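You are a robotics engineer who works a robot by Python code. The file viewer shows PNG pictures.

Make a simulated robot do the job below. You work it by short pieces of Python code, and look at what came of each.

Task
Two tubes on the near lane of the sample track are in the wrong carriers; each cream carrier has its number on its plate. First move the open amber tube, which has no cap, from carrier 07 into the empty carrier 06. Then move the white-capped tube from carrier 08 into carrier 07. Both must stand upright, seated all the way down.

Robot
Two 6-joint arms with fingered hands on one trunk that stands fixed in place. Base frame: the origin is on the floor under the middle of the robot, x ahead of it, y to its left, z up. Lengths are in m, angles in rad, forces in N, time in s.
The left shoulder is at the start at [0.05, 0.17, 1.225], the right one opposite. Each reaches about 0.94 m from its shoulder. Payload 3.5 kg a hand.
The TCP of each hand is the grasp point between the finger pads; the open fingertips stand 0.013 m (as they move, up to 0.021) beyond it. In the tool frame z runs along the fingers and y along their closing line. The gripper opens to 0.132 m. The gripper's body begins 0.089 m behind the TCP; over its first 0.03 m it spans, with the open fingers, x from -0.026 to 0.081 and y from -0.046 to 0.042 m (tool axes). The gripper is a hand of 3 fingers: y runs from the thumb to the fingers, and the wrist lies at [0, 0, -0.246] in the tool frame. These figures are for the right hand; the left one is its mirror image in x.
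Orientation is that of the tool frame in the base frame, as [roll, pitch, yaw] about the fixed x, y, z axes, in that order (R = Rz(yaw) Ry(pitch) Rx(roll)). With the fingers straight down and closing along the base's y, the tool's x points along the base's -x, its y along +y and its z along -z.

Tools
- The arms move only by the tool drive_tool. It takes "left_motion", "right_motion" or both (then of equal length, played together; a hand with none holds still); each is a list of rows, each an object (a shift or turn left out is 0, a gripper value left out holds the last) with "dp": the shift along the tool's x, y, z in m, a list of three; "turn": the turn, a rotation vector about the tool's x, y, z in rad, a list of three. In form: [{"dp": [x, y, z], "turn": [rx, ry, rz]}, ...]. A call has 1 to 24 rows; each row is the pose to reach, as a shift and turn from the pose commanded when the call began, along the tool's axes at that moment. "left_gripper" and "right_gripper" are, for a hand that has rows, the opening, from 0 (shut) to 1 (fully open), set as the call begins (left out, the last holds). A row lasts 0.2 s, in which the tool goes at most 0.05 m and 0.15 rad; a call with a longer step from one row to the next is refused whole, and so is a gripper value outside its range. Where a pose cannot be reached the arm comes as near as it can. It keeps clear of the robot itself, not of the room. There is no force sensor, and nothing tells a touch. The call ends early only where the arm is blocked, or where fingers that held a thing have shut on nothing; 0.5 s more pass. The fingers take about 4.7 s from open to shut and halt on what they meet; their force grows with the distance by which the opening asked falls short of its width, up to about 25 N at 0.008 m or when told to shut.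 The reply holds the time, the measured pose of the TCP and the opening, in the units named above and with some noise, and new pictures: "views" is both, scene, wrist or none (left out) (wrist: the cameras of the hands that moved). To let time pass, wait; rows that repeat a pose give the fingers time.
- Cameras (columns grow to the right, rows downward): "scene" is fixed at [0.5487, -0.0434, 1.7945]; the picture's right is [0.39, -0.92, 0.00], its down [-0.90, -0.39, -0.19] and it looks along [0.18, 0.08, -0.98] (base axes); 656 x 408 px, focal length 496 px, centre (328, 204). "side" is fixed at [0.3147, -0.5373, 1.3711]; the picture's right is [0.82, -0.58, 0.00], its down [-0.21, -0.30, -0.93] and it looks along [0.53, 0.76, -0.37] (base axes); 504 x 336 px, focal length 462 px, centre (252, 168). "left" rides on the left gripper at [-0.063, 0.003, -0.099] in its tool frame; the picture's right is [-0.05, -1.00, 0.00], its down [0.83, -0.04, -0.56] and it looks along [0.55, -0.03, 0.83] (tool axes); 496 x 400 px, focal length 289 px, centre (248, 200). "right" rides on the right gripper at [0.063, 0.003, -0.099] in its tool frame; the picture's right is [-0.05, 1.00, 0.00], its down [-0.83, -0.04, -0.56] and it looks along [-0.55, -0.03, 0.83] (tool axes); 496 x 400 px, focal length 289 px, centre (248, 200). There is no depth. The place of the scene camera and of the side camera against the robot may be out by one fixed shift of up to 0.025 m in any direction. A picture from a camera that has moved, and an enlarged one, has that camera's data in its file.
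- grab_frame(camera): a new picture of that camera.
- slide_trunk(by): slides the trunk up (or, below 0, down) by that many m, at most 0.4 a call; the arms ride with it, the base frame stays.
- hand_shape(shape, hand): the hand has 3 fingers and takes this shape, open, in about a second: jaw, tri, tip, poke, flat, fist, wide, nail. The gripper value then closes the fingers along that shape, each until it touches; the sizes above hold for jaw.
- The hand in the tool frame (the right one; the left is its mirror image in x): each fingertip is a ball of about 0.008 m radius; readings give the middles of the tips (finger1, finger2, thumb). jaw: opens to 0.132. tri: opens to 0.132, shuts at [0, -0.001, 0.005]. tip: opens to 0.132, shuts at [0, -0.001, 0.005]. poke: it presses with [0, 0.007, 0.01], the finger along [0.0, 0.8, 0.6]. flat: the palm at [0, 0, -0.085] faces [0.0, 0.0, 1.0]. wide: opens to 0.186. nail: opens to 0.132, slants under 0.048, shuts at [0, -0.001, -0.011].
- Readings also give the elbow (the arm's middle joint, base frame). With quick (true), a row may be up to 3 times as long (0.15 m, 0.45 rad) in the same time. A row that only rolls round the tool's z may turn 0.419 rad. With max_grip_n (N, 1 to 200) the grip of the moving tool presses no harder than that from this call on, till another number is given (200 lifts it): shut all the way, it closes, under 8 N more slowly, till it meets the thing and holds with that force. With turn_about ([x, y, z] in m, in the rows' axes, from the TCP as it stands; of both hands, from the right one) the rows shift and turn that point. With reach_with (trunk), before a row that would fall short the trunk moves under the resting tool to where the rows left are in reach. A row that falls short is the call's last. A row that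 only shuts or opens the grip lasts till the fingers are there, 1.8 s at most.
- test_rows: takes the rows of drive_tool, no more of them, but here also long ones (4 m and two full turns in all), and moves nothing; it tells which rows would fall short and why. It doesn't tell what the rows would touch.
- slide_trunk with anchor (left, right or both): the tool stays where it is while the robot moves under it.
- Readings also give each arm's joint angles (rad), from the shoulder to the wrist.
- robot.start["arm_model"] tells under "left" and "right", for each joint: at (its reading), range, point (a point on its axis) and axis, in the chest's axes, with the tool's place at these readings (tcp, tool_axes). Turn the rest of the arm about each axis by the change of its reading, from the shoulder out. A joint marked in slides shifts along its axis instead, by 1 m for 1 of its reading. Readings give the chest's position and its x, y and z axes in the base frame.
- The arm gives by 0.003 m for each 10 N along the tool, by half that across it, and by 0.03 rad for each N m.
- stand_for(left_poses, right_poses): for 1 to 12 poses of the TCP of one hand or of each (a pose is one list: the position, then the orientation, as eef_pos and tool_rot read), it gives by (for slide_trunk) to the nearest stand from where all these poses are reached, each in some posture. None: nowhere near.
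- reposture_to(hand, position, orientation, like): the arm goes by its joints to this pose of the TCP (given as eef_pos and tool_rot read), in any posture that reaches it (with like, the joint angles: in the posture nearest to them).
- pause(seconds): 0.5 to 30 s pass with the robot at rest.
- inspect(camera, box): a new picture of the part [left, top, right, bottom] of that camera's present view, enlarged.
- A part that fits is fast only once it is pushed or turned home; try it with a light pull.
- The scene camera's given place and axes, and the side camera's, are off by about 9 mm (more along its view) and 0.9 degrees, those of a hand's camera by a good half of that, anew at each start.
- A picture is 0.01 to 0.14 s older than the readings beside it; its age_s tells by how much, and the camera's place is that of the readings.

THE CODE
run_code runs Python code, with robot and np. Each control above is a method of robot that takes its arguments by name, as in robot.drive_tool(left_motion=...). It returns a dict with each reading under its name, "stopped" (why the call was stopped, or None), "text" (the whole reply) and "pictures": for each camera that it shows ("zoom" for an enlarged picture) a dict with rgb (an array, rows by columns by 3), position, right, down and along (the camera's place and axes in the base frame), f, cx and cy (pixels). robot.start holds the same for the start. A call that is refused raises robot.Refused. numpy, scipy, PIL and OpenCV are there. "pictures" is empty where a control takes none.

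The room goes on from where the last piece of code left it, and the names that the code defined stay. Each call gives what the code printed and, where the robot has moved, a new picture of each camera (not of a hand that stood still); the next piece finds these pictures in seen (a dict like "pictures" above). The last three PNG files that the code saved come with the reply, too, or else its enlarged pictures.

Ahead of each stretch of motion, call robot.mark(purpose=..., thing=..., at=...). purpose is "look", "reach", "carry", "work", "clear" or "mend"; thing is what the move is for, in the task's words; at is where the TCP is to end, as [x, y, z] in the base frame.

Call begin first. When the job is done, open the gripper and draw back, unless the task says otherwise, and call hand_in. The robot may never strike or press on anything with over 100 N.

Request:
begin()

```text
The code runs in /workdir/runs/start0.
t: 0.0
left_eef_pos: [0.5631, 0.2638, 1.2079]
left_tool_rot: [-3.141, -0.001, 3.14]
left_finger_gap: 0.1321
left_shape: jaw
left_fingertips: [[-0.0122, 0.075, 0.0046], [0.0119, 0.0732, 0.0048], [-0.0004, -0.0752, 0.004]]
left_joint angles: [0.182, 1.986, 0.0, 0.15, 0.0, -1.986, 1.389]
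left_elbow: [0.4737, 0.2477, 1.4152]
right_eef_pos: [0.6026, -0.2058, 1.2321]
right_tool_rot: [-3.142, 0.0, 3.141]
right_finger_gap: 0.1319
right_shape: jaw
right_fingertips: [[0.0113, 0.074, 0.0053], [-0.0122, 0.074, 0.0041], [-0.0004, -0.0749, 0.0041]]
right_joint angles: [0.066, 2.002, 0.0, 0.19, 0.0, -2.0, -1.637]
right_elbow: [0.5145, -0.1988, 1.4392]
trunk travel left (down, up): [-0.71, 0.0]
chest position: [0.0003, 0.0007, 1.2238]
chest axes: [[1.0, -0.0002, -0.0002], [0.0002, 1.0, -0.0001], [0.0002, 0.0001, 1.0]]
at 0 s; pictures: scene, right, left, side
```

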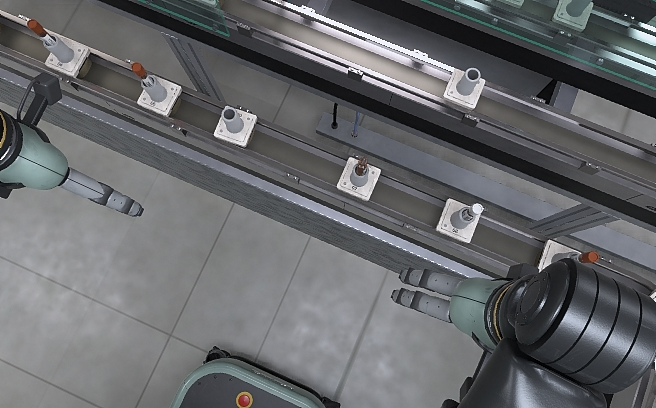

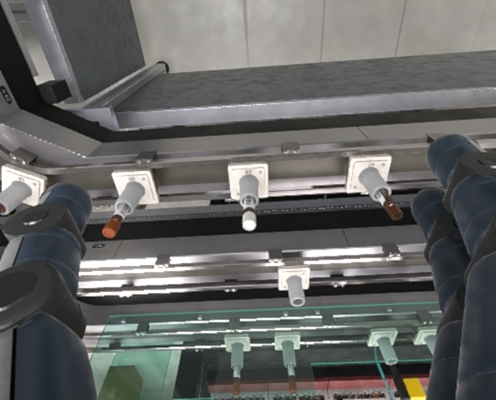

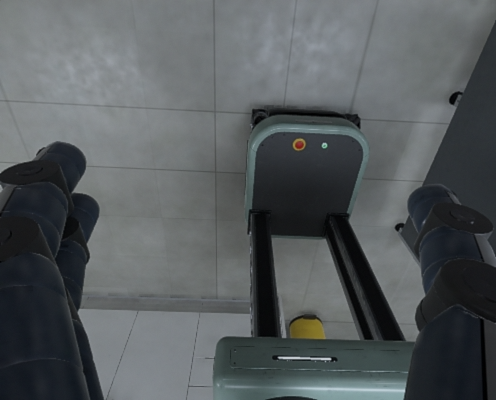

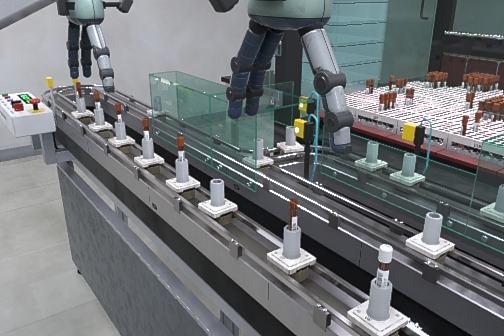

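```python
import json
s=robot.start
for k,v in s.items():
    if k not in('pictures','text'): print(k,v)
for k,p in s['pictures'].items():
    print(k,{a:b for a,b in p.items() if a!='rgb'})
r=robot.inspect(camera='scene',box=[200,80,400,220])
print({a:b for a,b in r['pictures']['zoom'].items() if a!='rgb'})
r=robot.inspect(camera='scene',box=[320,130,520,260])
r=robot.inspect(camera='side',box=[180,160,440,336])
```

```text
stopped None
t 0.0
left_eef_pos [0.5631, 0.2638, 1.2079]
left_tool_rot [-3.141, -0.001, 3.14]
left_finger_gap 0.1321
left_shape jaw
left_fingertips [[-0.0122, 0.075, 0.0046], [0.0119, 0.0732, 0.0048], [-0.0004, -0.0752, 0.004]]
left_joint angles [0.182, 1.986, 0.0, 0.15, 0.0, -1.986, 1.389]
left_elbow [0.4737, 0.2477, 1.4152]
right_eef_pos [0.6026, -0.2058, 1.2321]
right_tool_rot [-3.142, 0.0, 3.141]
right_finger_gap 0.1319
right_shape jaw
right_fingertips [[0.0113, 0.074, 0.0053], [-0.0122, 0.074, 0.0041], [-0.0004, -0.0749, 0.0041]]
right_joint angles [0.066, 2.002, 0.0, 0.19, 0.0, -2.0, -1.637]
right_elbow [0.5145, -0.1988, 1.4392]
trunk travel left (down, up) [-0.71, 0.0]
chest position [0.0003, 0.0007, 1.2238]
chest axes [[1.0, -0.0002, -0.0002], [0.0002, 1.0, -0.0001], [0.0002, 0.0001, 1.0]]
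arm_model {'left': {'at': [0.18099, 1.98601, 0.00017, 0.15027, 0.0, -1.98601, 1.38946], 'range': [[-1.8675, 1.8675], [0.66323, 2.40855], [0.0, 0.0], [0.0, 0.27925], [-2.86234, 2.86234], [-2.00713, 2.00713], [-3.00197, 3.00197]], 'point': [[0.0498, 0.1699, -0.1293], [0.0498, 0.1699, 0.0007], [0.3197, 0.2193, 0.1218], [0.4731, 0.2474, 0.1906], [0.4731, 0.2474, 0.1906], [0.5631, 0.2639, 0.2309], [0.5631, 0.2639, 0.1659]], 'axis': [[-0.0002, -0.0001, 1.0], [0.1801, -0.9837, 0.0], [0.0, 0.0, 0.0], [0.9, 0.1647, 0.4036], [-0.9, -0.1647, -0.4036], [0.1801, -0.9837, -0.0001], [-0.0002, -0.0001, 1.0]], 'slides': [False, False, False, True, False, False, False], 'tcp': [0.5631, 0.2639, -0.0154], 'tool_axes': [[-1.0, 0.0003, -0.0002], [0.0003, 1.0, 0.0001], [0.0002, 0.0001, -1.0]]}, 'right': {'at': [0.06597, 2.00102, 0.0, 0.19042, 0.0, -2.00102, -1.63642], 'range': [[-1.8675, 1.8675], [0.66323, 2.40855], [0.0, 0.0], [0.0, 0.27925], [-2.86234, 2.86234], [-2.00713, 2.00713], [-3.00197, 3.00197]], 'point': [[0.0498, -0.1701, -0.1293], [0.0498, -0.1701, 0.0007], [0.3218, -0.1881, 0.1259], [0.5125, -0.2007, 0.2137], [0.5125, -0.2007, 0.2137], [0.6032, -0.2067, 0.2554], [0.6032, -0.2067, 0.1904]], 'axis': [[0.0002, 0.0001, -1.0], [-0.0659, -0.9978, -0.0001], [0.0, 0.0, 0.0], [0.9068, -0.0599, 0.4173], [0.9068, -0.0599, 0.4173], [-0.0659, -0.9978, -0.0001], [0.0003, 0.0001, -1.0]], 'slides': [False, False, False, True, False, False, False], 'tcp': [0.6033, -0.2066, 0.009], 'tool_axes': [[-1.0, 0.0002, -0.0003], [0.0002, 1.0, 0.0001], [0.0003, 0.0001, -1.0]]}}
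scene {'position': array([ 0.5487, -0.0434,  1.7945]), 'right': array([ 0.3936, -0.9193,  0.    ]), 'down': array([-0.9018, -0.3861, -0.1941]), 'along': array([ 0.1784,  0.0764, -0.981 ]), 'f': 496.0, 'cx': 328.0, 'cy': 204.0, 'age_s': 0.125}
right {'position': array([ 0.5413, -0.2048,  1.3312]), 'right': array([5.130e-02, 9.987e-01, 3.000e-04]), 'down': array([ 0.8298, -0.0427,  0.5564]), 'along': array([ 0.5557, -0.0283, -0.8309]), 'f': 289.3, 'cx': 248.0, 'cy': 200.0, 'age_s': 0.125}
left {'position': array([0.6273, 0.2685, 1.3081]), 'right': array([ 5.030e-02, -9.988e-01, -4.000e-04]), 'down': array([-0.8308, -0.042 ,  0.5549]), 'along': array([-0.5543, -0.0276, -0.8318]), 'f': 289.3, 'cx': 248.0, 'cy': 200.0, 'age_s': 0.108}
side {'position': array([ 0.3147, -0.5373,  1.3711]), 'right': array([ 0.8177, -0.5757,  0.    ]), 'down': array([-0.2145, -0.3046, -0.928 ]), 'along': array([ 0.5342,  0.7588, -0.3726]), 'f': 461.6, 'cx': 252.0, 'cy': 168.0, 'age_s': 0.118}
{'position': array([ 0.5487, -0.0434,  1.7945]), 'right': array([ 0.3936, -0.9193,  0.    ]), 'down': array([-0.9018, -0.3861, -0.1941]), 'along': array([ 0.1784,  0.0764, -0.981 ]), 'f': 1445.5, 'cx': 409.6, 'cy': 361.4, 'age_s': 0.125}
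at 0 s; pictures: 002_zoom.png, 003_zoom.png, 004_zoom.png
```

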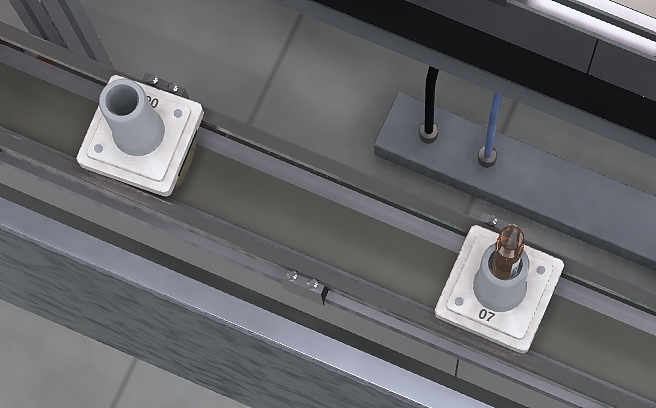

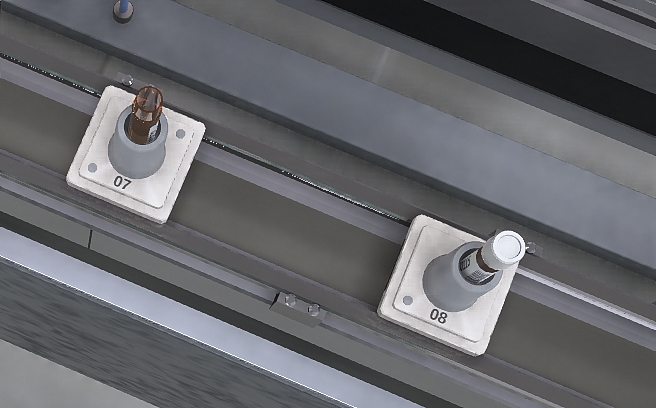

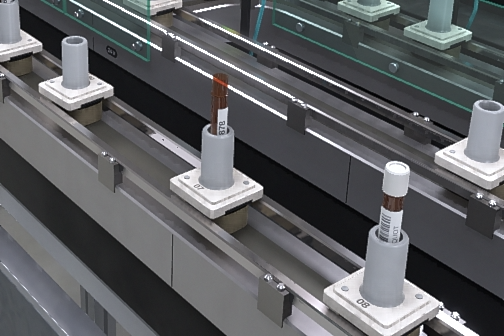

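```python
from PIL import Image
Z={}
def zoom(name,cam,box):
    r=robot.inspect(camera=cam,box=box)
    p=r['pictures']['zoom']; Z[name]=p
    print(name,p['rgb'].shape,p['f'],p['cx'],p['cy'])
    return p
zoom('s06','scene',[185,95,294,163])
zoom('s07','scene',[305,140,414,208])
zoom('s08','scene',[410,185,519,253])
```

```text
s06 (408, 656, 3) 2975.9 859.0 654.0
s07 (408, 656, 3) 2975.9 139.0 384.0
s08 (408, 656, 3) 2975.9 -491.0 114.0
at 0 s; pictures: 005_zoom.png, 006_zoom.png, 007_zoom.png
```

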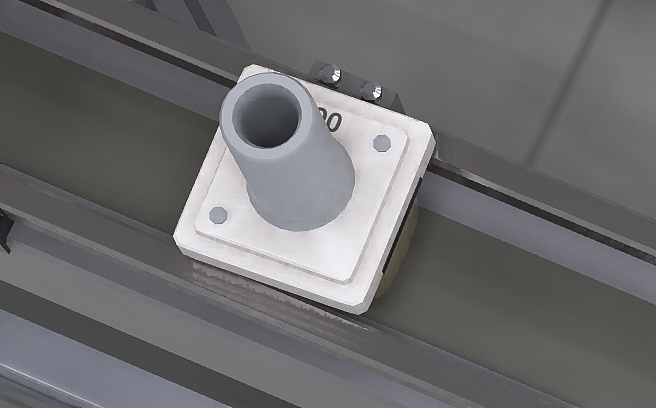

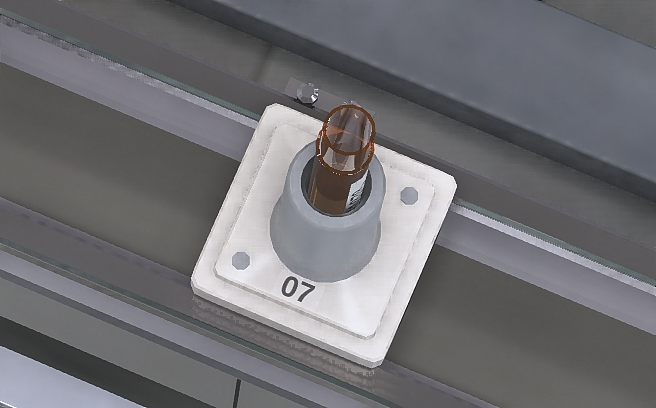

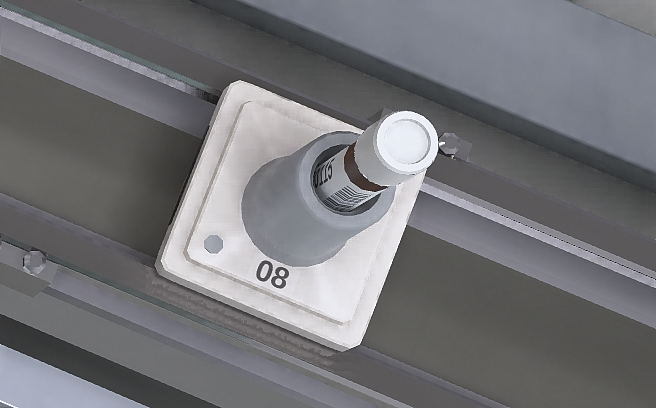

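```python
zoom('d06','side',[176,170,260,226])
zoom('d07','side',[228,192,354,276])
zoom('d08','side',[310,240,454,336])
```

```text
d06 (336, 504, 3) 2769.5 456.0 -12.0
d07 (336, 504, 3) 1846.3 96.0 -96.0
d08 (336, 504, 3) 1615.5 -203.0 -252.0
at 0 s; pictures: 008_zoom.png, 009_zoom.png, 010_zoom.png
```

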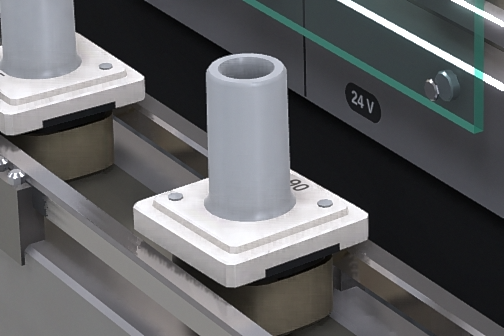

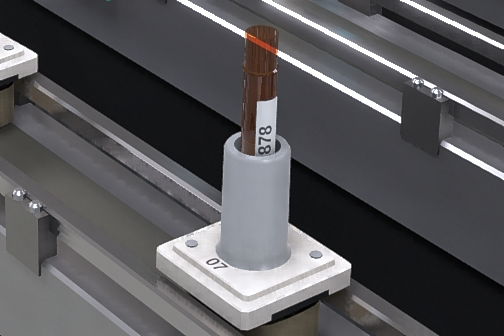

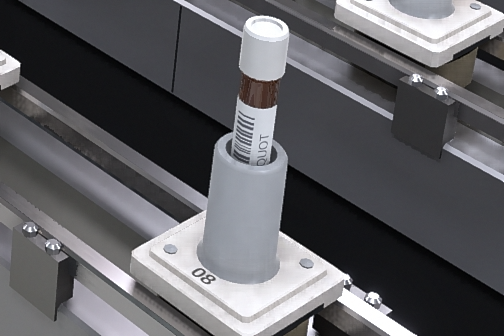

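```python
zoom('r07','right',[330,145,430,226])
zoom('r08','right',[200,155,300,236])
zoom('r09','right',[80,163,180,244])
```

```text
r07 (400, 496, 3) 1428.7 -403.9 271.6
r08 (400, 496, 3) 1428.7 238.1 222.2
r09 (400, 496, 3) 1428.7 830.7 182.7
at 0 s; pictures: 011_zoom.png, 012_zoom.png, 013_zoom.png
```

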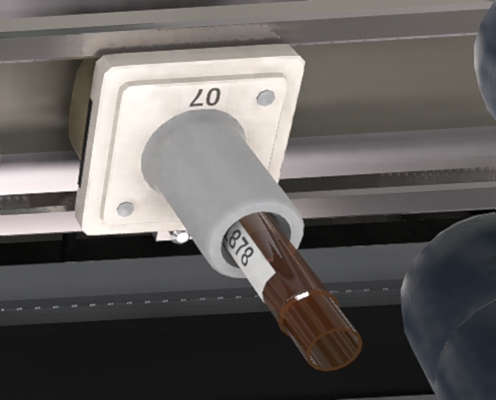

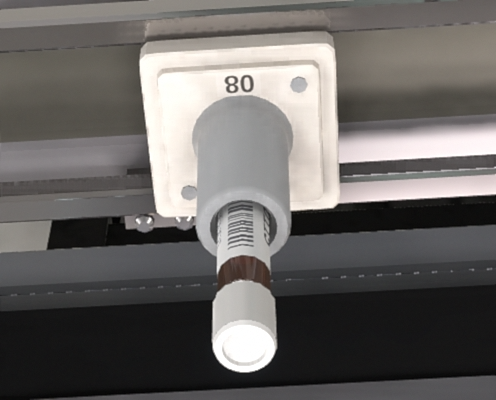

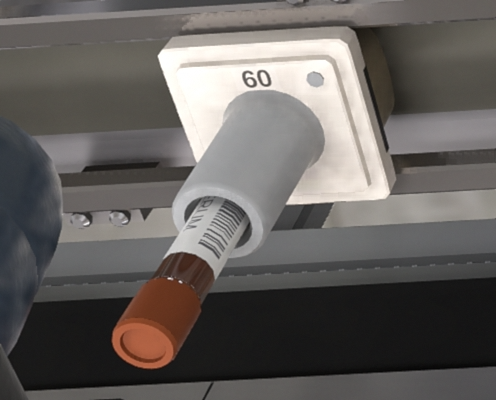

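```python
from scipy.spatial.transform import Rotation as Rot
from scipy.optimize import least_squares
np.set_printoptions(precision=4,suppress=True,linewidth=150)
def ray(p,u,v):
    d=np.array(p['along'])+(u-p['cx'])/p['f']*np.array(p['right'])+(v-p['cy'])/p['f']*np.array(p['down'])
    return np.array(p['position']),d/np.linalg.norm(d)
def tri(obs):
    A=np.zeros((3,3));b=np.zeros(3);rs=[ray(Z[n],u,v) for n,u,v in obs]
    for o,d in rs:
        M=np.eye(3)-np.outer(d,d);A+=M;b+=M@o
    x=np.linalg.solve(A,b)
    return x,[np.linalg.norm(np.cross(x-o,d)) for o,d in rs]
OBS={
'top06':[('s06',266,115),('d06',246,68)],
'pa06':[('s06',218,215),('d06',175,197)],
'pb06':[('s06',382,143),('d06',325,203)],
'top07':[('s07',336,182),('d07',257,147),('r07',258,239)],
'tube07':[('s07',349,128),('d07',262,33),('r07',334,348)],
'pa07':[('s07',240,261),('d07',191,243),('r07',265,97)],
'pb07':[('s07',409,196),('d07',315,254),('r07',125,208)],
'top08':[('s08',347,181),('d08',251,152),('r08',244,226)],
'cap08':[('s08',406,141),('d08',266,26),('r08',244,346)],
'pa08':[('s08',213,244),('d08',170,249),('r08',299,84)],
'pb08':[('d08',306,263),('r08',189,192)],
}
for k,o in OBS.items():
    x,e=tri(o);print(k,x,np.array(e))
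    if len(o)==3:
        print('   ',tri(o[:2])[0],tri(o[1:])[0],tri([o[0],o[2]])[0])
```

```text
top06 [0.7741 0.2416 0.9788] [0.0018 0.0018]
pa06 [0.7534 0.2594 0.9267] [0.002 0.002]
pb06 [0.7943 0.2228 0.9275] [0.0018 0.0018]
top07 [ 0.7737 -0.0129  0.978 ] [0.0048 0.0052 0.0096]
    [ 0.7722 -0.008   0.9793] [ 0.7596 -0.0294  0.9949] [ 0.7819 -0.011   0.9616]
tube07 [ 0.7741 -0.0129  1.0315] [0.0049 0.0055 0.0099]
    [ 0.7725 -0.008   1.0334] [ 0.7566 -0.0328  1.0495] [ 0.7823 -0.011   1.0165]
pa07 [0.754  0.0059 0.927 ] [0.0053 0.0057 0.0106]
    [0.7523 0.0111 0.9287] [ 0.7408 -0.0119  0.9461] [0.7633 0.0093 0.904 ]
pb07 [ 0.7917 -0.0333  0.9289] [0.0054 0.0052 0.0102]
    [ 0.7906 -0.0277  0.9293] [ 0.7774 -0.0487  0.947 ] [ 0.8014 -0.0316  0.9088]
top08 [ 0.7703 -0.2067  0.9855] [0.0063 0.0029 0.0087]
    [ 0.7712 -0.2016  0.9817] [ 0.7631 -0.2128  0.9944] [ 0.7746 -0.2086  0.9785]
cap08 [ 0.7699 -0.2064  1.0427] [0.0067 0.0027 0.0089]
    [ 0.7714 -0.201   1.0394] [ 0.7609 -0.2132  1.0519] [ 0.7748 -0.2085  1.0351]
pa08 [ 0.7519 -0.1876  0.9337] [0.0068 0.0033 0.0096]
    [ 0.7523 -0.182   0.93  ] [ 0.745  -0.1945  0.9443] [ 0.758  -0.1898  0.9206]
pb08 [ 0.7825 -0.231   0.9445] [0.0046 0.0046]
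at 0 s; pictures: none, as the robot has not moved
```

```python
zoom('dR','side',[200,20,410,160])
zoom('dL','side',[40,10,166,94])
zoom('sR','scene',[375,250,484,318])
def Rlevel(yaw,pitch=0):
    # left hand: tool z forward (yawed), tool x down, y left
    z=np.array([np.cos(yaw)*np.cos(pitch),np.sin(yaw)*np.cos(pitch),-np.sin(pitch)])
    y=np.array([-np.sin(yaw),np.cos(yaw),0]);x=np.cross(y,z)
    return np.c_[x,y,z]
def rpy(R): return list(Rot.from_matrix(R).as_euler('xyz'))
import warnings;warnings.filterwarnings('ignore')
for yaw in (0,-0.2,-0.4):
    R=Rlevel(yaw,0.001)
    print(yaw,robot.stand_for(left_poses=[[0.772,y,z]+rpy(R) for y in (0.24,-0.01,-0.2) for z in (1.0,1.08)]+[[0.68,y,1.01]+rpy(R) for y in (0.24,-0.01,-0.2)])['text'])
```

```text
dR (336, 504, 3) 1107.8 124.8 355.2
dL (336, 504, 3) 1846.3 848.0 632.0
sR (408, 656, 3) 2975.9 -281.0 -276.0
0 by: 0.0
-0.2 by: -0.1
-0.4 by: -0.1
at 0 s; pictures: scene, side, 014_zoom.png, 015_zoom.png, 016_zoom.png
```

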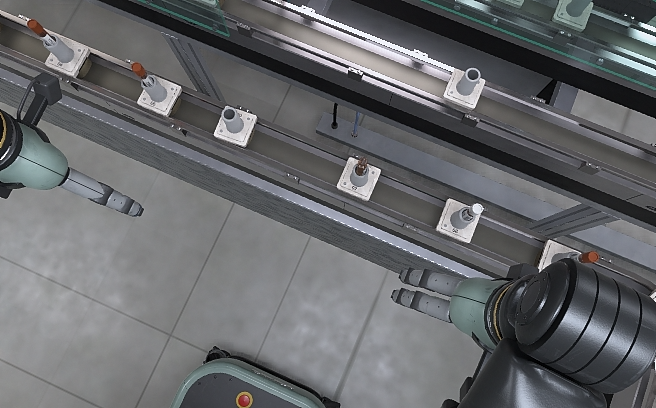

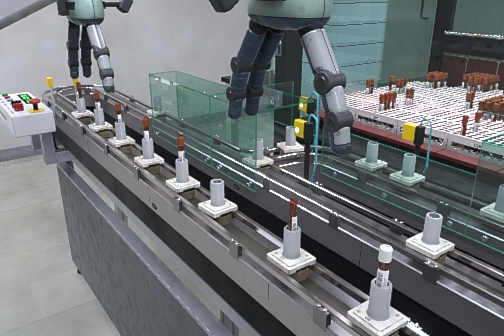

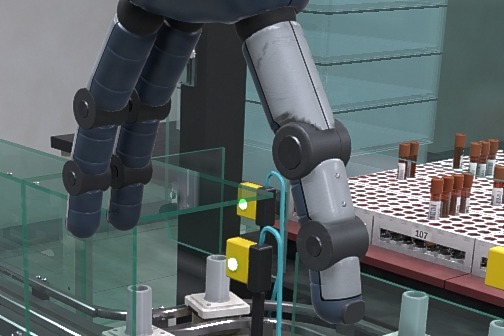

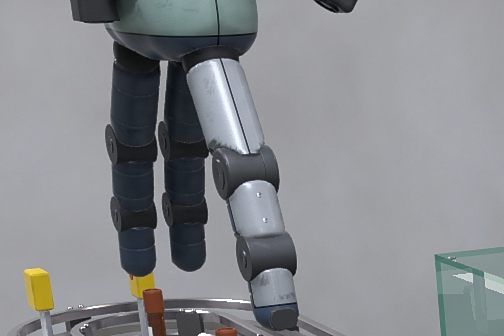

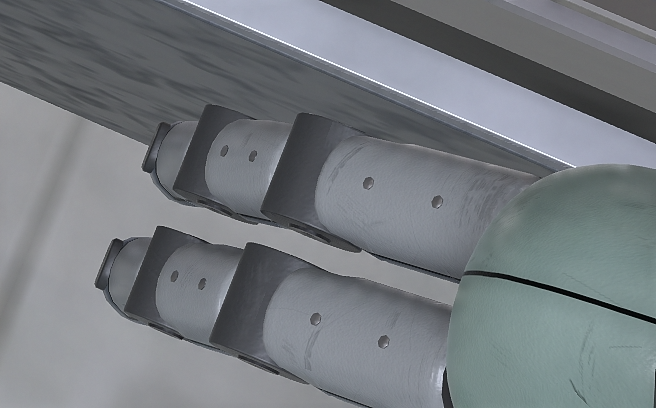

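```python
def pose(r,h='left'):
    return np.array(r[h+'_eef_pos']),Rot.from_euler('xyz',r[h+'_tool_rot']).as_matrix()
def tips(r,h='left'):
    p,R=pose(r,h);return [p+R@np.array(t) for t in r[h+'_fingertips']]
CAM={'s':0,'d':1,'r':2,'l':3}
def proj(n,X,c=None):
    p=Z[n];Rc=np.c_[p['right'],p['down'],p['along']];q=Rc.T@(np.array(X)-p['position'])
    if c is not None:
        cc=c[CAM[n[0]]];q=Rot.from_rotvec(cc[3:]).inv().apply(q-cc[:3])
    return np.array([p['cx']+p['f']*q[0]/q[2],p['cy']+p['f']*q[1]/q[2]])
tR=tips(s,'right');tL=tips(s)
KNOWN=[('dR',82,224,tR[0],2.5),('dR',124,215,tR[1],2.5),('dR',336,303,tR[2],3),
('dL',138,260,tL[0],2.5),('dL',188,256,tL[1],2.5),('dL',275,309,tL[2],3),('sR',185,157,tR[1],8),('sR',138,275,tR[0],8)]
def bundle(verbose=True):
    ks=list(OBS);x0=np.r_[np.zeros(27),np.concatenate([tri(OBS[k])[0] for k in ks])]
    Rs=[np.c_[s['pictures'][n]['right'],s['pictures'][n]['down'],s['pictures'][n]['along']] for n in('scene','side')]
    def res(x):
        c=x[:24].reshape(4,6);sh=x[24:27];P=dict(zip(ks,x[27:].reshape(-1,3)));o=[]
        for k in ks:
            for n,u,v in OBS[k]:
                d=np.linalg.norm(P[k]-Z[n]['position'])
                o+=list((proj(n,P[k],c)-[u,v])/max(1.2,0.0005*Z[n]['f']/d))
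        for n,u,v,X,sg in KNOWN:o+=list((proj(n,X,c)-[u,v])/sg)
        for i in(0,1):o+=list((Rs[i]@c[i,:3]-sh)/0.006)+list(c[i,3:]/0.01)
        for i in(2,3):o+=list(c[i,:3]/0.0035)+list(c[i,3:]/0.006)
        o+=list(sh/0.012)
        for a in('top','pa','pb'):
            o+=[(P[a+'06'][2]-P[a+'07'][2])/0.0005,(P[a+'08'][2]-P[a+'07'][2])/0.0005]
        return np.array(o)
    f=least_squares(res,x0,x_scale=0.001);x=f.x
    sd=np.sqrt(np.diag(np.linalg.inv(f.jac.T@f.jac)))[27:].reshape(-1,3)
    C=x[:24].reshape(4,6);P=dict(zip(ks,x[27:].reshape(-1,3)))
    if verbose:
        print('cost',f.cost,len(f.fun)-len(x),'max',abs(f.fun).max(),abs(f.fun).argmax());print(C,x[24:27])
        for k,e in zip(ks,sd):print(k,P[k],e)
    return C,P
C,P=bundle()
SH=np.array([0.05,0.17,1.2245])
def cyl(r,az,z):return np.array([SH[0]+r*np.cos(az),SH[1]+r*np.sin(az),z])
def raz(p):return np.hypot(p[0]-SH[0],p[1]-SH[1]),np.arctan2(p[1]-SH[1],p[0]-SH[0])
cmd=[np.array([0.5631,0.2639,1.2083]),Rlevel(0,np.pi/2)]
def rows(poses):
    p0,R0=cmd
    return [{'dp':[float(a) for a in R0.T@(p-p0)],'turn':[float(a) for a in Rot.from_matrix(R0.T@R).as_rotvec()]} for p,R in poses]
def steps(poses):
    q=[tuple(cmd)]+list(poses)
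    return max(np.linalg.norm(a[0]-b[0]) for a,b in zip(q,q[1:])),max(Rot.from_matrix(a[1].T@b[1]).magnitude() for a,b in zip(q,q[1:]))
r0,a0=raz(cmd[0]);r7,a7=raz(P['top07'])
path=[];N=20
for i in range(1,N+1):
    t=i/N;u=0.5*t+0.5*(3*t*t-2*t**3)
    az=a0+(a7-a0)*u;rr=r0+(r7-0.075-r0)*(1-(1-u)**2);z=1.2083+(1.005-1.2083)*u
    yaw=az-a0*max(0,1-2*u)
    R=Rlevel(yaw,np.pi/2*(1-u));p=cyl(rr,az,z);path.append((p,R))
    print(p,round(np.linalg.norm(p-0.246*R[:,2]-SH),3))
print(steps(path))
print(robot.test_rows(left_motion=rows(path))['text'])
```

```text
cost 425.22540971958733 47 max 20.6443132380165 64
[[ 0.0184  0.0067  0.0117  0.0034  0.0043 -0.003 ]
 [ 0.0041  0.0137 -0.0065  0.0037  0.0167 -0.0002]
 [-0.0021 -0.0016  0.0041  0.0029 -0.0076  0.0125]
 [-0.     -0.     -0.     -0.      0.     -0.    ]] [ 0.0001 -0.0134 -0.0102]
top06 [0.7805 0.2174 0.9743] [0.0033 0.0041 0.0034]
pa06 [0.76   0.2346 0.9232] [0.0034 0.0045 0.004 ]
pb06 [0.8007 0.1987 0.9235] [0.0037 0.0041 0.0041]
top07 [ 0.7777 -0.0288  0.9743] [0.0028 0.0021 0.0034]
tube07 [ 0.778  -0.0288  1.0273] [0.0025 0.0018 0.0027]
pa07 [ 0.7585 -0.0102  0.9233] [0.0029 0.0024 0.0039]
pb07 [ 0.7967 -0.0486  0.9235] [0.0032 0.0022 0.0041]
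top08 [ 0.7774 -0.2206  0.9744] [0.0026 0.0017 0.0034]
cap08 [ 0.7769 -0.2202  1.0323] [0.0023 0.0015 0.0027]
pa08 [ 0.7584 -0.2014  0.9233] [0.0027 0.0017 0.0039]
pb08 [ 0.7967 -0.2398  0.9235] [0.003  0.0018 0.0041]
[0.573  0.2588 1.2025] 0.566
[0.5849 0.2521 1.1953] 0.56
[0.5982 0.2438 1.1869] 0.552
[0.6123 0.2338 1.1774] 0.543
[0.6269 0.2221 1.167 ] 0.533
[0.6413 0.2088 1.1558] 0.52
[0.6551 0.194  1.1441] 0.507
[0.6679 0.1778 1.1319] 0.494
[0.6794 0.1606 1.1193] 0.481
[0.6894 0.1426 1.1066] 0.469
[0.6976 0.1241 1.094 ] 0.46
[0.7039 0.1055 1.0814] 0.453
[0.7085 0.0871 1.0692] 0.449
[0.7113 0.0693 1.0575] 0.448
[0.7125 0.0524 1.0463] 0.451
[0.7125 0.0367 1.0359] 0.456
[0.7114 0.0225 1.0264] 0.463
[0.7096 0.01   1.018 ] 0.471
[ 0.7075 -0.0006  1.0108] 0.479
[ 0.7054 -0.009   1.005 ] 0.486
(np.float64(0.024208953606672842), 0.10187643604005214)
every row is in reach
left fingertips at the last pose, as now bent (base frame): [[0.73, 0.061, 1.017], [0.73, 0.061, 0.993], [0.69, -0.082, 1.005]]
at 0 s; pictures: scene, side
```

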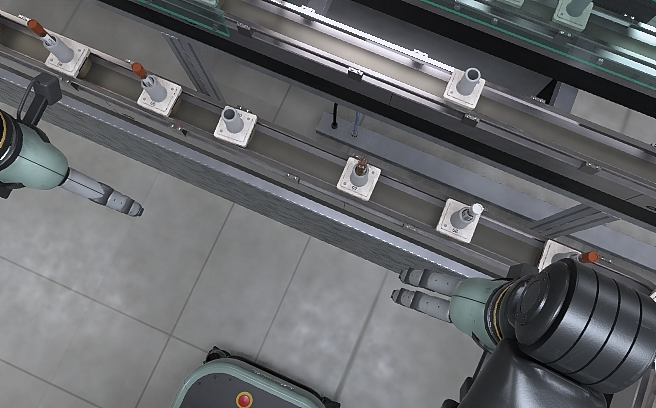

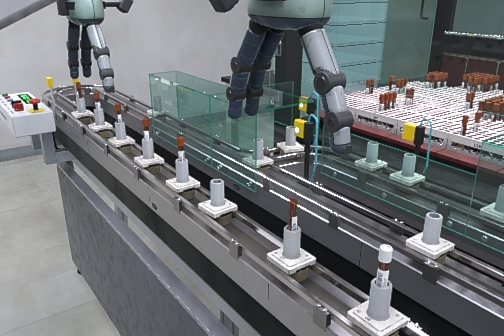

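```python
KNOWN[3]=('dL',138,260,tL[1],2.5);KNOWN[4]=('dL',188,256,tL[0],2.5)
C,P=bundle()
for n,u,v,X,sg in KNOWN:print(n,proj(n,X,C)-[u,v])
```

```text
cost 10.842533906784181 47 max 1.6877733377425155 91
[[ 0.0191  0.0062  0.0178  0.0004  0.004  -0.006 ]
 [ 0.0075  0.0143  0.002   0.0066  0.0109 -0.0024]
 [-0.0012 -0.0016  0.0043  0.0026 -0.0058  0.0101]
 [ 0.     -0.      0.     -0.      0.      0.    ]] [ 0.0041 -0.0114 -0.0145]
top06 [0.7758 0.2128 0.9796] [0.0032 0.004  0.0033]
pa06 [0.7555 0.2295 0.9294] [0.0033 0.0044 0.0039]
pb06 [0.7956 0.1942 0.9299] [0.0036 0.0041 0.004 ]
top07 [ 0.774  -0.0298  0.9795] [0.0027 0.002  0.0033]
tube07 [ 0.7745 -0.0297  1.0314] [0.0025 0.0018 0.0027]
pa07 [ 0.7549 -0.0117  0.9295] [0.0028 0.0023 0.0039]
pb07 [ 0.7925 -0.0494  0.9299] [0.0031 0.0021 0.004 ]
top08 [ 0.7742 -0.2188  0.9796] [0.0025 0.0016 0.0033]
cap08 [ 0.774  -0.2184  1.0363] [0.0023 0.0015 0.0027]
pa08 [ 0.7554 -0.2     0.9296] [0.0027 0.0017 0.0039]
pb08 [ 0.7931 -0.2376  0.9299] [0.0029 0.0018 0.004 ]
dR [-1.0036  0.3525]
dR [-1.2431 -0.3798]
dR [-0.6305  0.8084]
dL [-0.0469  0.6573]
dL [ 1.5174 -1.417 ]
dL [1.4957 1.5775]
sR [ 3.0174 -0.5768]
sR [1.0145 1.5516]
at 0 s; pictures: none, as the robot has not moved
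```

```python
LOG=[]
def go(poses,grip=None,**kw):
    a=dict(left_motion=rows(poses),**kw)
    if grip is not None:a['left_gripper']=grip
    r=robot.drive_tool(**a)
    cmd[0],cmd[1]=poses[-1][0].copy(),poses[-1][1].copy()
    p,R=pose(r);LOG.append(r)
    print('t',r['t'],'stopped',r['stopped'],'p',p,'err',p-cmd[0],'rot err',Rot.from_matrix(R@cmd[1].T).as_rotvec(),'gap',r['left_finger_gap'])
    print('tips',r['left_fingertips'],'q',r['left_joint angles'],'chest',r['chest position'])
    return r
r7,a7=raz(P['top07'])
path=[];N=18
for i in range(1,N+1):
    t=i/N;u=0.5*t+0.5*(3*t*t-2*t**3)
    az=a0+(a7-a0)*u;rr=r0+(r7-0.06-r0)*(1-(1-u)**1.5);z=1.2083+(1.005-1.2083)*u
    yaw=az-a0*max(0,1-2*u)
    R=Rlevel(yaw,np.pi/2*(1-u));p=cyl(rr,az,z);path.append((p,R))
print(min(np.linalg.norm(p-0.246*R[:,2]-SH) for p,R in path),steps(path))
tt=robot.test_rows(left_motion=rows(path))['text'];print(tt)
if tt.startswith('every row'):
    robot.mark(purpose='reach',thing='open amber tube in carrier 07',at=[0.777,-0.030,1.003])
    r=go(path,0.38)
    print(r['text'])
```

```text
0.4466207974840034 (np.float64(0.027272965091160225), 0.11319229561491022)
every row is in reach
left fingertips at the last pose, as now bent (base frame): [[0.741, 0.056, 1.017], [0.741, 0.056, 0.993], [0.7, -0.087, 1.005]]
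t 4.8 stopped None p [ 0.7164 -0.0139  1.0041] err [ 0.0002 -0.     -0.0009] rot err [ 0.0008 -0.0003 -0.0007] gap 0.0504
tips [[-0.0123, 0.0331, 0.0048], [0.0116, 0.0328, 0.0049], [0.0006, -0.035, 0.0052]] q [-0.269, 1.114, 0.0, 0.075, -0.005, 0.459, 1.571] chest [0.0003, 0.0004, 1.2238]
t: 4.8
left_eef_pos: [0.7164, -0.0139, 1.0041]
left_tool_rot: [1.52, 1.57, 1.25]
left_finger_gap: 0.0504
left_shape: jaw
left_fingertips: [[-0.0123, 0.0331, 0.0048], [0.0116, 0.0328, 0.0049], [0.0006, -0.035, 0.0052]]
left_joint angles: [-0.269, 1.114, 0.0, 0.075, -0.005, 0.459, 1.571]
left_elbow: [0.3927, 0.0753, 1.0507]
right_eef_pos: [0.6028, -0.206, 1.2323]
right_tool_rot: [-3.142, 0.0, 3.141]
right_finger_gap: 0.1319
right_shape: jaw
right_fingertips: [[0.0113, 0.074, 0.0053], [-0.0122, 0.074, 0.0041], [-0.0004, -0.0749, 0.0041]]
right_joint angles: [0.066, 2.002, 0.0, 0.19, 0.0, -2.002, -1.637]
right_elbow: [0.5145, -0.1988, 1.4392]
left joints allow a turn about the tool's z of: [4.538, -1.396]
trunk travel left (down, up): [-0.71, 0.0]
chest position: [0.0003, 0.0004, 1.2238]
chest axes: [[1.0, 0.0, -0.0002], [0.0, 1.0, 0.0002], [0.0002, -0.0002, 1.0]]
at 5 s; pictures: scene, left, side
```

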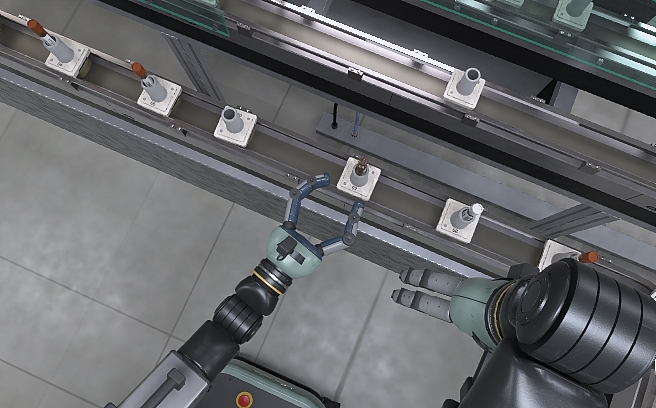

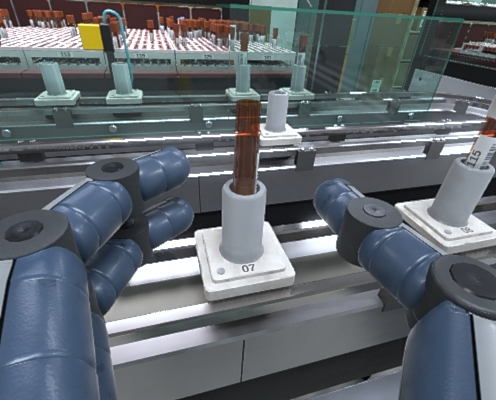

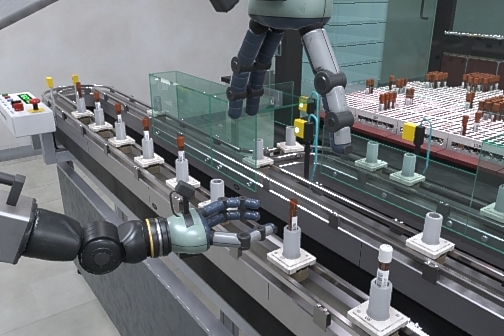

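```python
r1=r
zoom('l1','left',[130,85,378,285])
zoom('s1','scene',[285,150,394,218])
zoom('d1','side',[210,190,336,274])
for n in('l1','s1','d1'):
    print(n,[proj(n,X,C) for X in tips(r1)],[proj(n,P[k],C) for k in('top07','tube07','pa07','pb07')])
```

```text
l1 (400, 496, 3) 578.6 236.0 230.0
s1 (408, 656, 3) 2975.9 259.0 324.0
d1 (336, 504, 3) 1846.3 168.0 -88.0
l1 [array([ 78.8922, 149.8128]), array([ 91.534 , 249.1097]), array([409.9822, 218.661 ])] [array([237.9169, 184.4617]), array([246.7355,  10.4377]), array([192.4147, 352.4391]), array([266.9425, 267.7157])]
s1 [array([236.6563, 166.2228]), array([237.9011, 188.3319]), array([437.7261, 334.4302])] [array([455.0319, 122.2547]), array([469.0943,  68.2572]), array([360.5745, 200.9796]), array([529.0193, 136.3585])]
d1 [array([178.8492,  60.704 ]), array([178.833 , 111.8772]), array([240.9552, 163.4946])] [array([328.5504, 153.5853]), array([333.9972,  41.2595]), array([262.8314, 251.4502]), array([386.9571, 262.3156])]
at 5 s; pictures: 026_zoom.png, 027_zoom.png, 028_zoom.png
```

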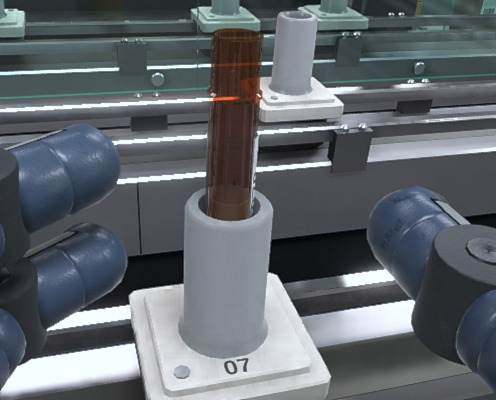

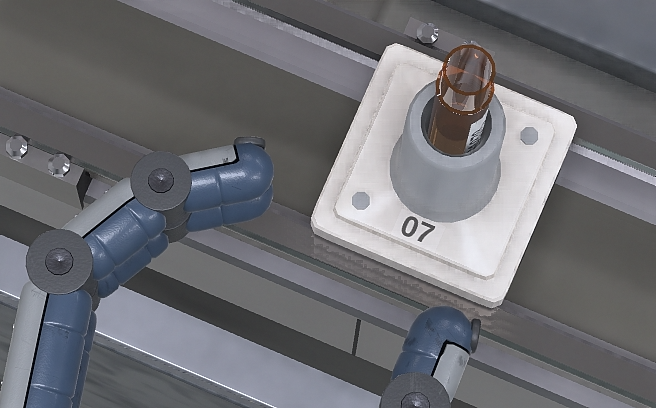

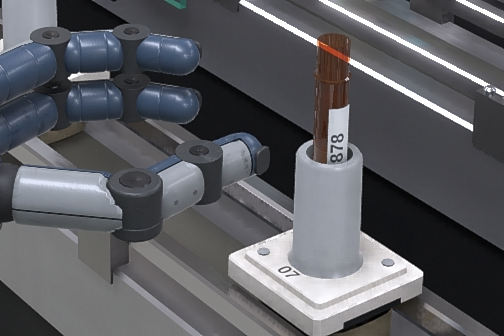

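```python
import cv2
zoom('l1b','left',[372,150,496,250])
def crop(n,cx,cy,h,circ=(),sc=None,size=400):
    im=Z[n]['rgb'];sc=size/(2*h)
    M=np.array([[sc,0,(h-cx)*sc],[0,sc,(h-cy)*sc]]);o=cv2.warpAffine(im,M,(size,size),flags=cv2.INTER_CUBIC)
    o=(255*(o/255.)**0.75).astype(np.uint8)
    for u,v,rad in circ:
        c=(int(((u-cx+h)*sc)*16),int(((v-cy+h)*sc)*16))
        cv2.circle(o,c,int(rad*sc*16),(255,255,0),1,cv2.LINE_AA,4);cv2.circle(o,c,24,(255,0,0),-1,cv2.LINE_AA,4)
    return o
B=[('l1',82,163,0),('l1',91,257,1),('l1',408,227,2),('s1',243,173,0),('s1',443,337,2),('d1',180,56,0),('d1',180,106,1),('d1',241,154,2)]
ims=[]
for n,u,v,i in B:
    X=tips(r1)[i];rad=(0.008 if i<2 else 0.0088)*Z[n]['f']/((X-Z[n]['position'])@Z[n]['along'])
    ims.append(crop(n,u,v,rad*1.7,[(u,v,rad)],size=300))
Image.fromarray(np.vstack([np.hstack(ims[:4]),np.hstack(ims[4:])])).save('a.png')
Image.fromarray(Z['l1b']['rgb']).save('b.png')
```

```text
l1b (400, 496, 3) 1157.3 -496.0 200.0
at 5 s; pictures: a.png, b.png
```

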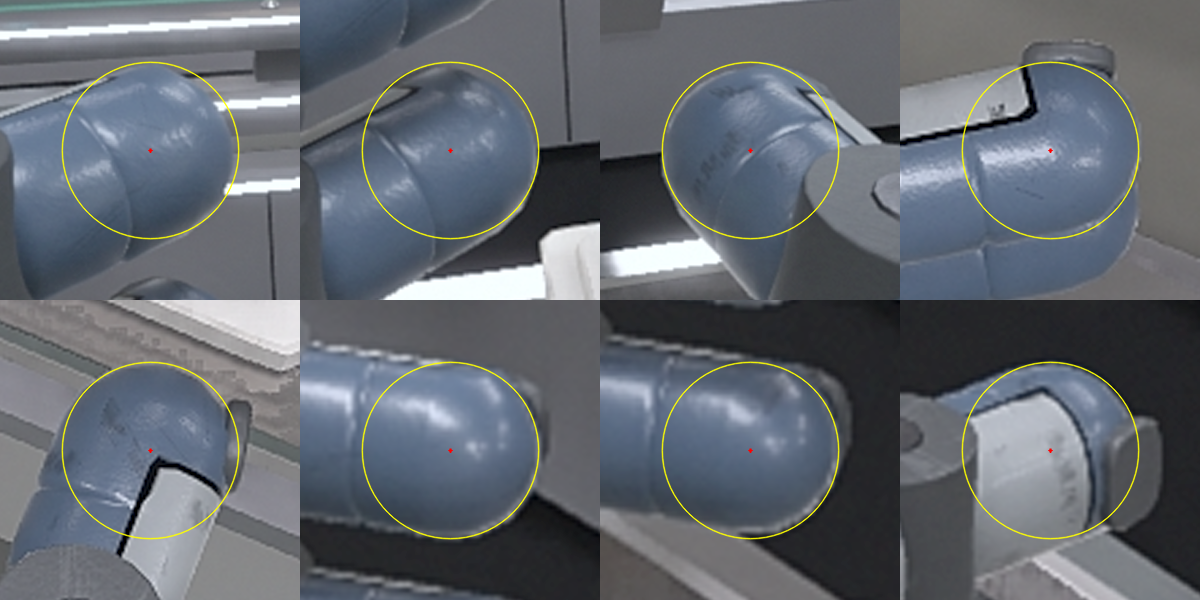

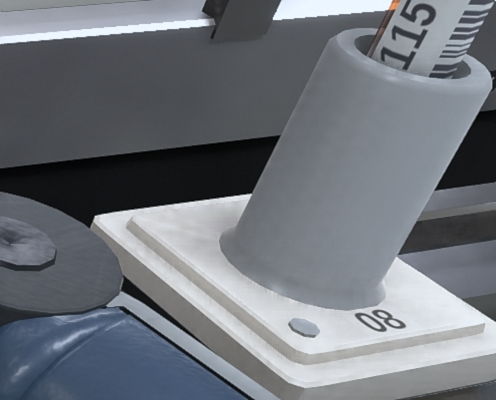

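```python
B[6]=('d1',180,104.5,1)
for n,u,v,i in B:
    X=tips(r1)[i];KNOWN.append((n,u,v,X,0.0007*Z[n]['f']/np.linalg.norm(X-Z[n]['position'])))
OBS['top07']+=[('l1',228,203),('s1',456,122),('d1',329,155)]
OBS['tube07']+=[('l1',236,33),('s1',469,68),('d1',334,41)]
OBS['pa07']+=[('l1',181,372),('s1',360,201),('d1',263.5,251)]
OBS['pa08']+=[('l1b',304,326)]
OBS['top08']+=[('l1b',412,57)]
C,P=bundle()
for n,u,v,X,sg in KNOWN:print(n,proj(n,X,C)-[u,v])
# sizes
def rayc(n,u,v):
    p=Z[n];Rc=np.c_[p['right'],p['down'],p['along']];cc=C[CAM[n[0]]]
    d=Rc@Rot.from_rotvec(cc[3:]).apply([(u-p['cx'])/p['f'],(v-p['cy'])/p['f'],1])
    return p['position']+Rc@cc[:3],d/np.linalg.norm(d)
def zat(n,u,v,xy):
    o,d=rayc(n,u,v);t=((np.array(xy[:2])-o[:2])@d[:2])/(d[:2]@d[:2]);return o+t*d
def onz(n,u,v,z):
    o,d=rayc(n,u,v);return o+d*(z-o[2])/d[2]
def mm(n,X):return ((X-rayc(n,0,0)[0])@Z[n]['along'])/Z[n]['f']*1000
print('neck',zat('l1',234,96,P['tube07']),zat('d1',332,77,P['tube07']))
print('dia neck',52*mm('l1',P['tube07']),'body',48*mm('l1',P['top07']+[0,0,0.01]),'ID',66*mm('s06',P['top06']))
print('cap bottom',zat('d08',262,70,P['cap08']),'cap dia',46*mm('d08',P['cap08']),'body',37*mm('d08',P['cap08']-[0,0,.03]))
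```

```text
cost 18.061278338892627 85 max 2.0956520033722614 129
[[ 0.0209  0.0059  0.0129  0.0015 -0.0007 -0.0033]
 [ 0.0058  0.0125 -0.0035  0.0015  0.013   0.0038]
 [-0.0014 -0.0019  0.0049  0.0059 -0.0055  0.0126]
 [-0.0001 -0.0017  0.0002  0.003   0.0012 -0.0014]] [ 0.0024 -0.0135 -0.0107]
top06 [0.779  0.2186 0.9737] [0.0009 0.001  0.0007]
pa06 [0.7584 0.2359 0.9227] [0.0009 0.0011 0.0008]
pb06 [0.799  0.2001 0.9229] [0.001  0.001  0.0009]
top07 [ 0.7764 -0.0276  0.9737] [0.0006 0.0004 0.0006]
tube07 [ 0.7767 -0.0277  1.0269] [0.0005 0.0004 0.0005]
pa07 [ 0.757  -0.0087  0.9228] [0.0006 0.0005 0.0007]
pb07 [ 0.7951 -0.0471  0.923 ] [0.0008 0.0006 0.0009]
top08 [ 0.776  -0.219   0.9738] [0.0007 0.0007 0.0007]
cap08 [ 0.7757 -0.2187  1.0316] [0.0008 0.0007 0.0008]
pa08 [ 0.7569 -0.1997  0.9229] [0.0007 0.0007 0.0008]
pb08 [ 0.7951 -0.2379  0.923 ] [0.001  0.0008 0.001 ]
dR [-0.3363  0.1677]
dR [-1.1374 -0.8418]
dR [-1.9413 -0.5341]
dL [0.4686 1.2313]
dL [ 1.6544 -1.219 ]
dL [2.8384 1.9982]
sR [ 4.1481 -0.2782]
sR [2.7657 0.991 ]
l1 [-3.6781 -3.334 ]
l1 [-0.2165  1.2946]
l1 [1.8984 1.4569]
s1 [ 0.164  -1.2363]
s1 [0.5443 1.3802]
d1 [-0.5319 -1.6172]
d1 [-0.2766  0.6128]
d1 [0.9461 2.1163]
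neck [ 0.7767 -0.0279  1.0095] [ 0.7765 -0.0276  1.0101]
dia neck 13.935608415155711 body 14.828238213048015 ID 18.925643522919895
cap bottom [ 0.776  -0.2191  1.0121] cap dia 17.597216054406072 body 14.410293620605298
at 5 s; pictures: none, as the robot has not moved
```

```python
def tcp_for(axis,z,off=(0,0,0.0048)):
    R=Rlevel(raz(axis)[1]);return np.array([axis[0],axis[1],z])-R@np.array(off),R
def line(p1,R1,N,p0=None,R0=None):
    if p0 is None:p0,R0=cmd
    w=Rot.from_matrix(R1@R0.T).as_rotvec();o=[]
    for i in range(1,N+1):
        t=i/N;u=0.5*t+0.5*(3*t*t-2*t**3)
        o.append((p0+(p1-p0)*u,Rot.from_rotvec(w*u).as_matrix()@R0))
    return o
A07=(P['top07']+P['tube07'])/2
pg,Rg=tcp_for(A07,1.002)
robot.mark(purpose='reach',thing='open amber tube in carrier 07',at=[float(a) for a in pg])
r=go(line(pg,Rg,5),0.2)
zoom('l2','left',[130,85,378,285])
zoom('s2','scene',[305,140,414,208])
zoom('d2','side',[228,192,354,276])
p,R=pose(r);print(R.T@(A07-p))
```

```text
t 6.4 stopped None p [ 0.7726 -0.0262  1.0036] err [0.0007 0.0002 0.0016] rot err [ 0.0027 -0.0007 -0.0023] gap 0.0266
tips [[-0.012, 0.0214, 0.0054], [0.0119, 0.0205, 0.0054], [0.0, -0.0218, 0.0044]] q [-0.26, 1.155, 0.0, 0.127, -0.024, 0.417, 1.588] chest [0.0004, 0.0004, 1.2238]
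l2 (400, 496, 3) 578.6 236.0 230.0
s2 (408, 656, 3) 2975.9 139.0 384.0
d2 (336, 504, 3) 1846.3 96.0 -96.0
[ 0.0033 -0.0004  0.0042]
at 6 s; pictures: scene, left, side, 031_zoom.png, 032_zoom.png, 033_zoom.png
```

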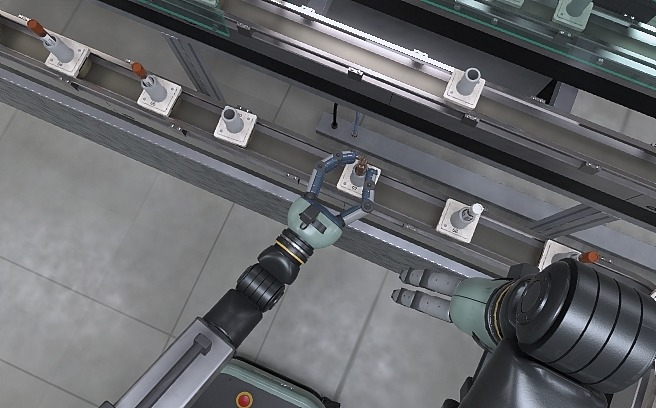

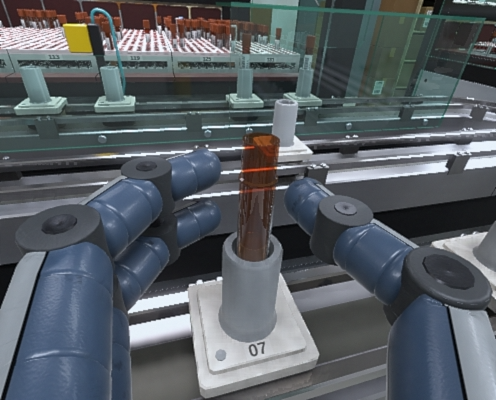

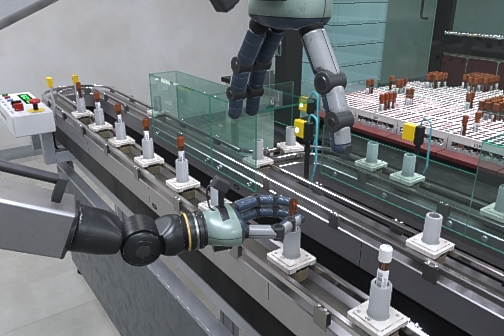

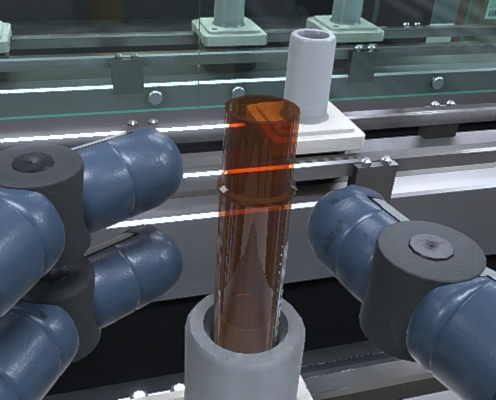

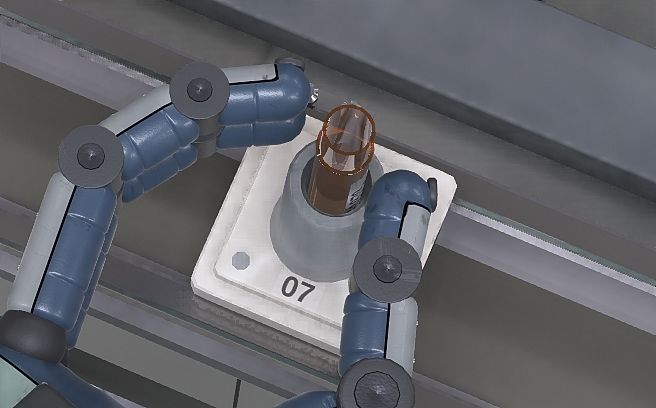

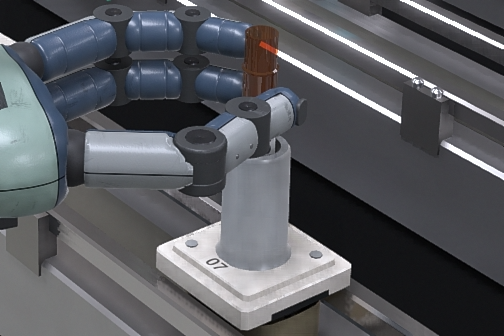

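```python
r2=r
r=go([tuple(cmd)],0.0,max_grip_n=12)
r3=r
zoom('l3','left',[130,110,378,310])
zoom('s3','scene',[305,140,414,208])
zoom('d3','side',[228,192,354,276])
```

```text
t 7.7 stopped None p [ 0.7728 -0.0267  1.0037] err [ 0.0009 -0.0003  0.0017] rot err [ 0.0036 -0.0012 -0.0043] gap 0.0117
tips [[-0.0125, 0.0137, 0.0045], [0.012, 0.0131, 0.0051], [0.0, -0.0142, 0.0032]] q [-0.262, 1.155, 0.0, 0.129, -0.023, 0.415, 1.588] chest [0.0004, 0.0003, 1.2238]
l3 (400, 496, 3) 578.6 236.0 180.0
s3 (408, 656, 3) 2975.9 139.0 384.0
d3 (336, 504, 3) 1846.3 96.0 -96.0
at 8 s; pictures: scene, left, side, 036_zoom.png, 037_zoom.png, 038_zoom.png
```

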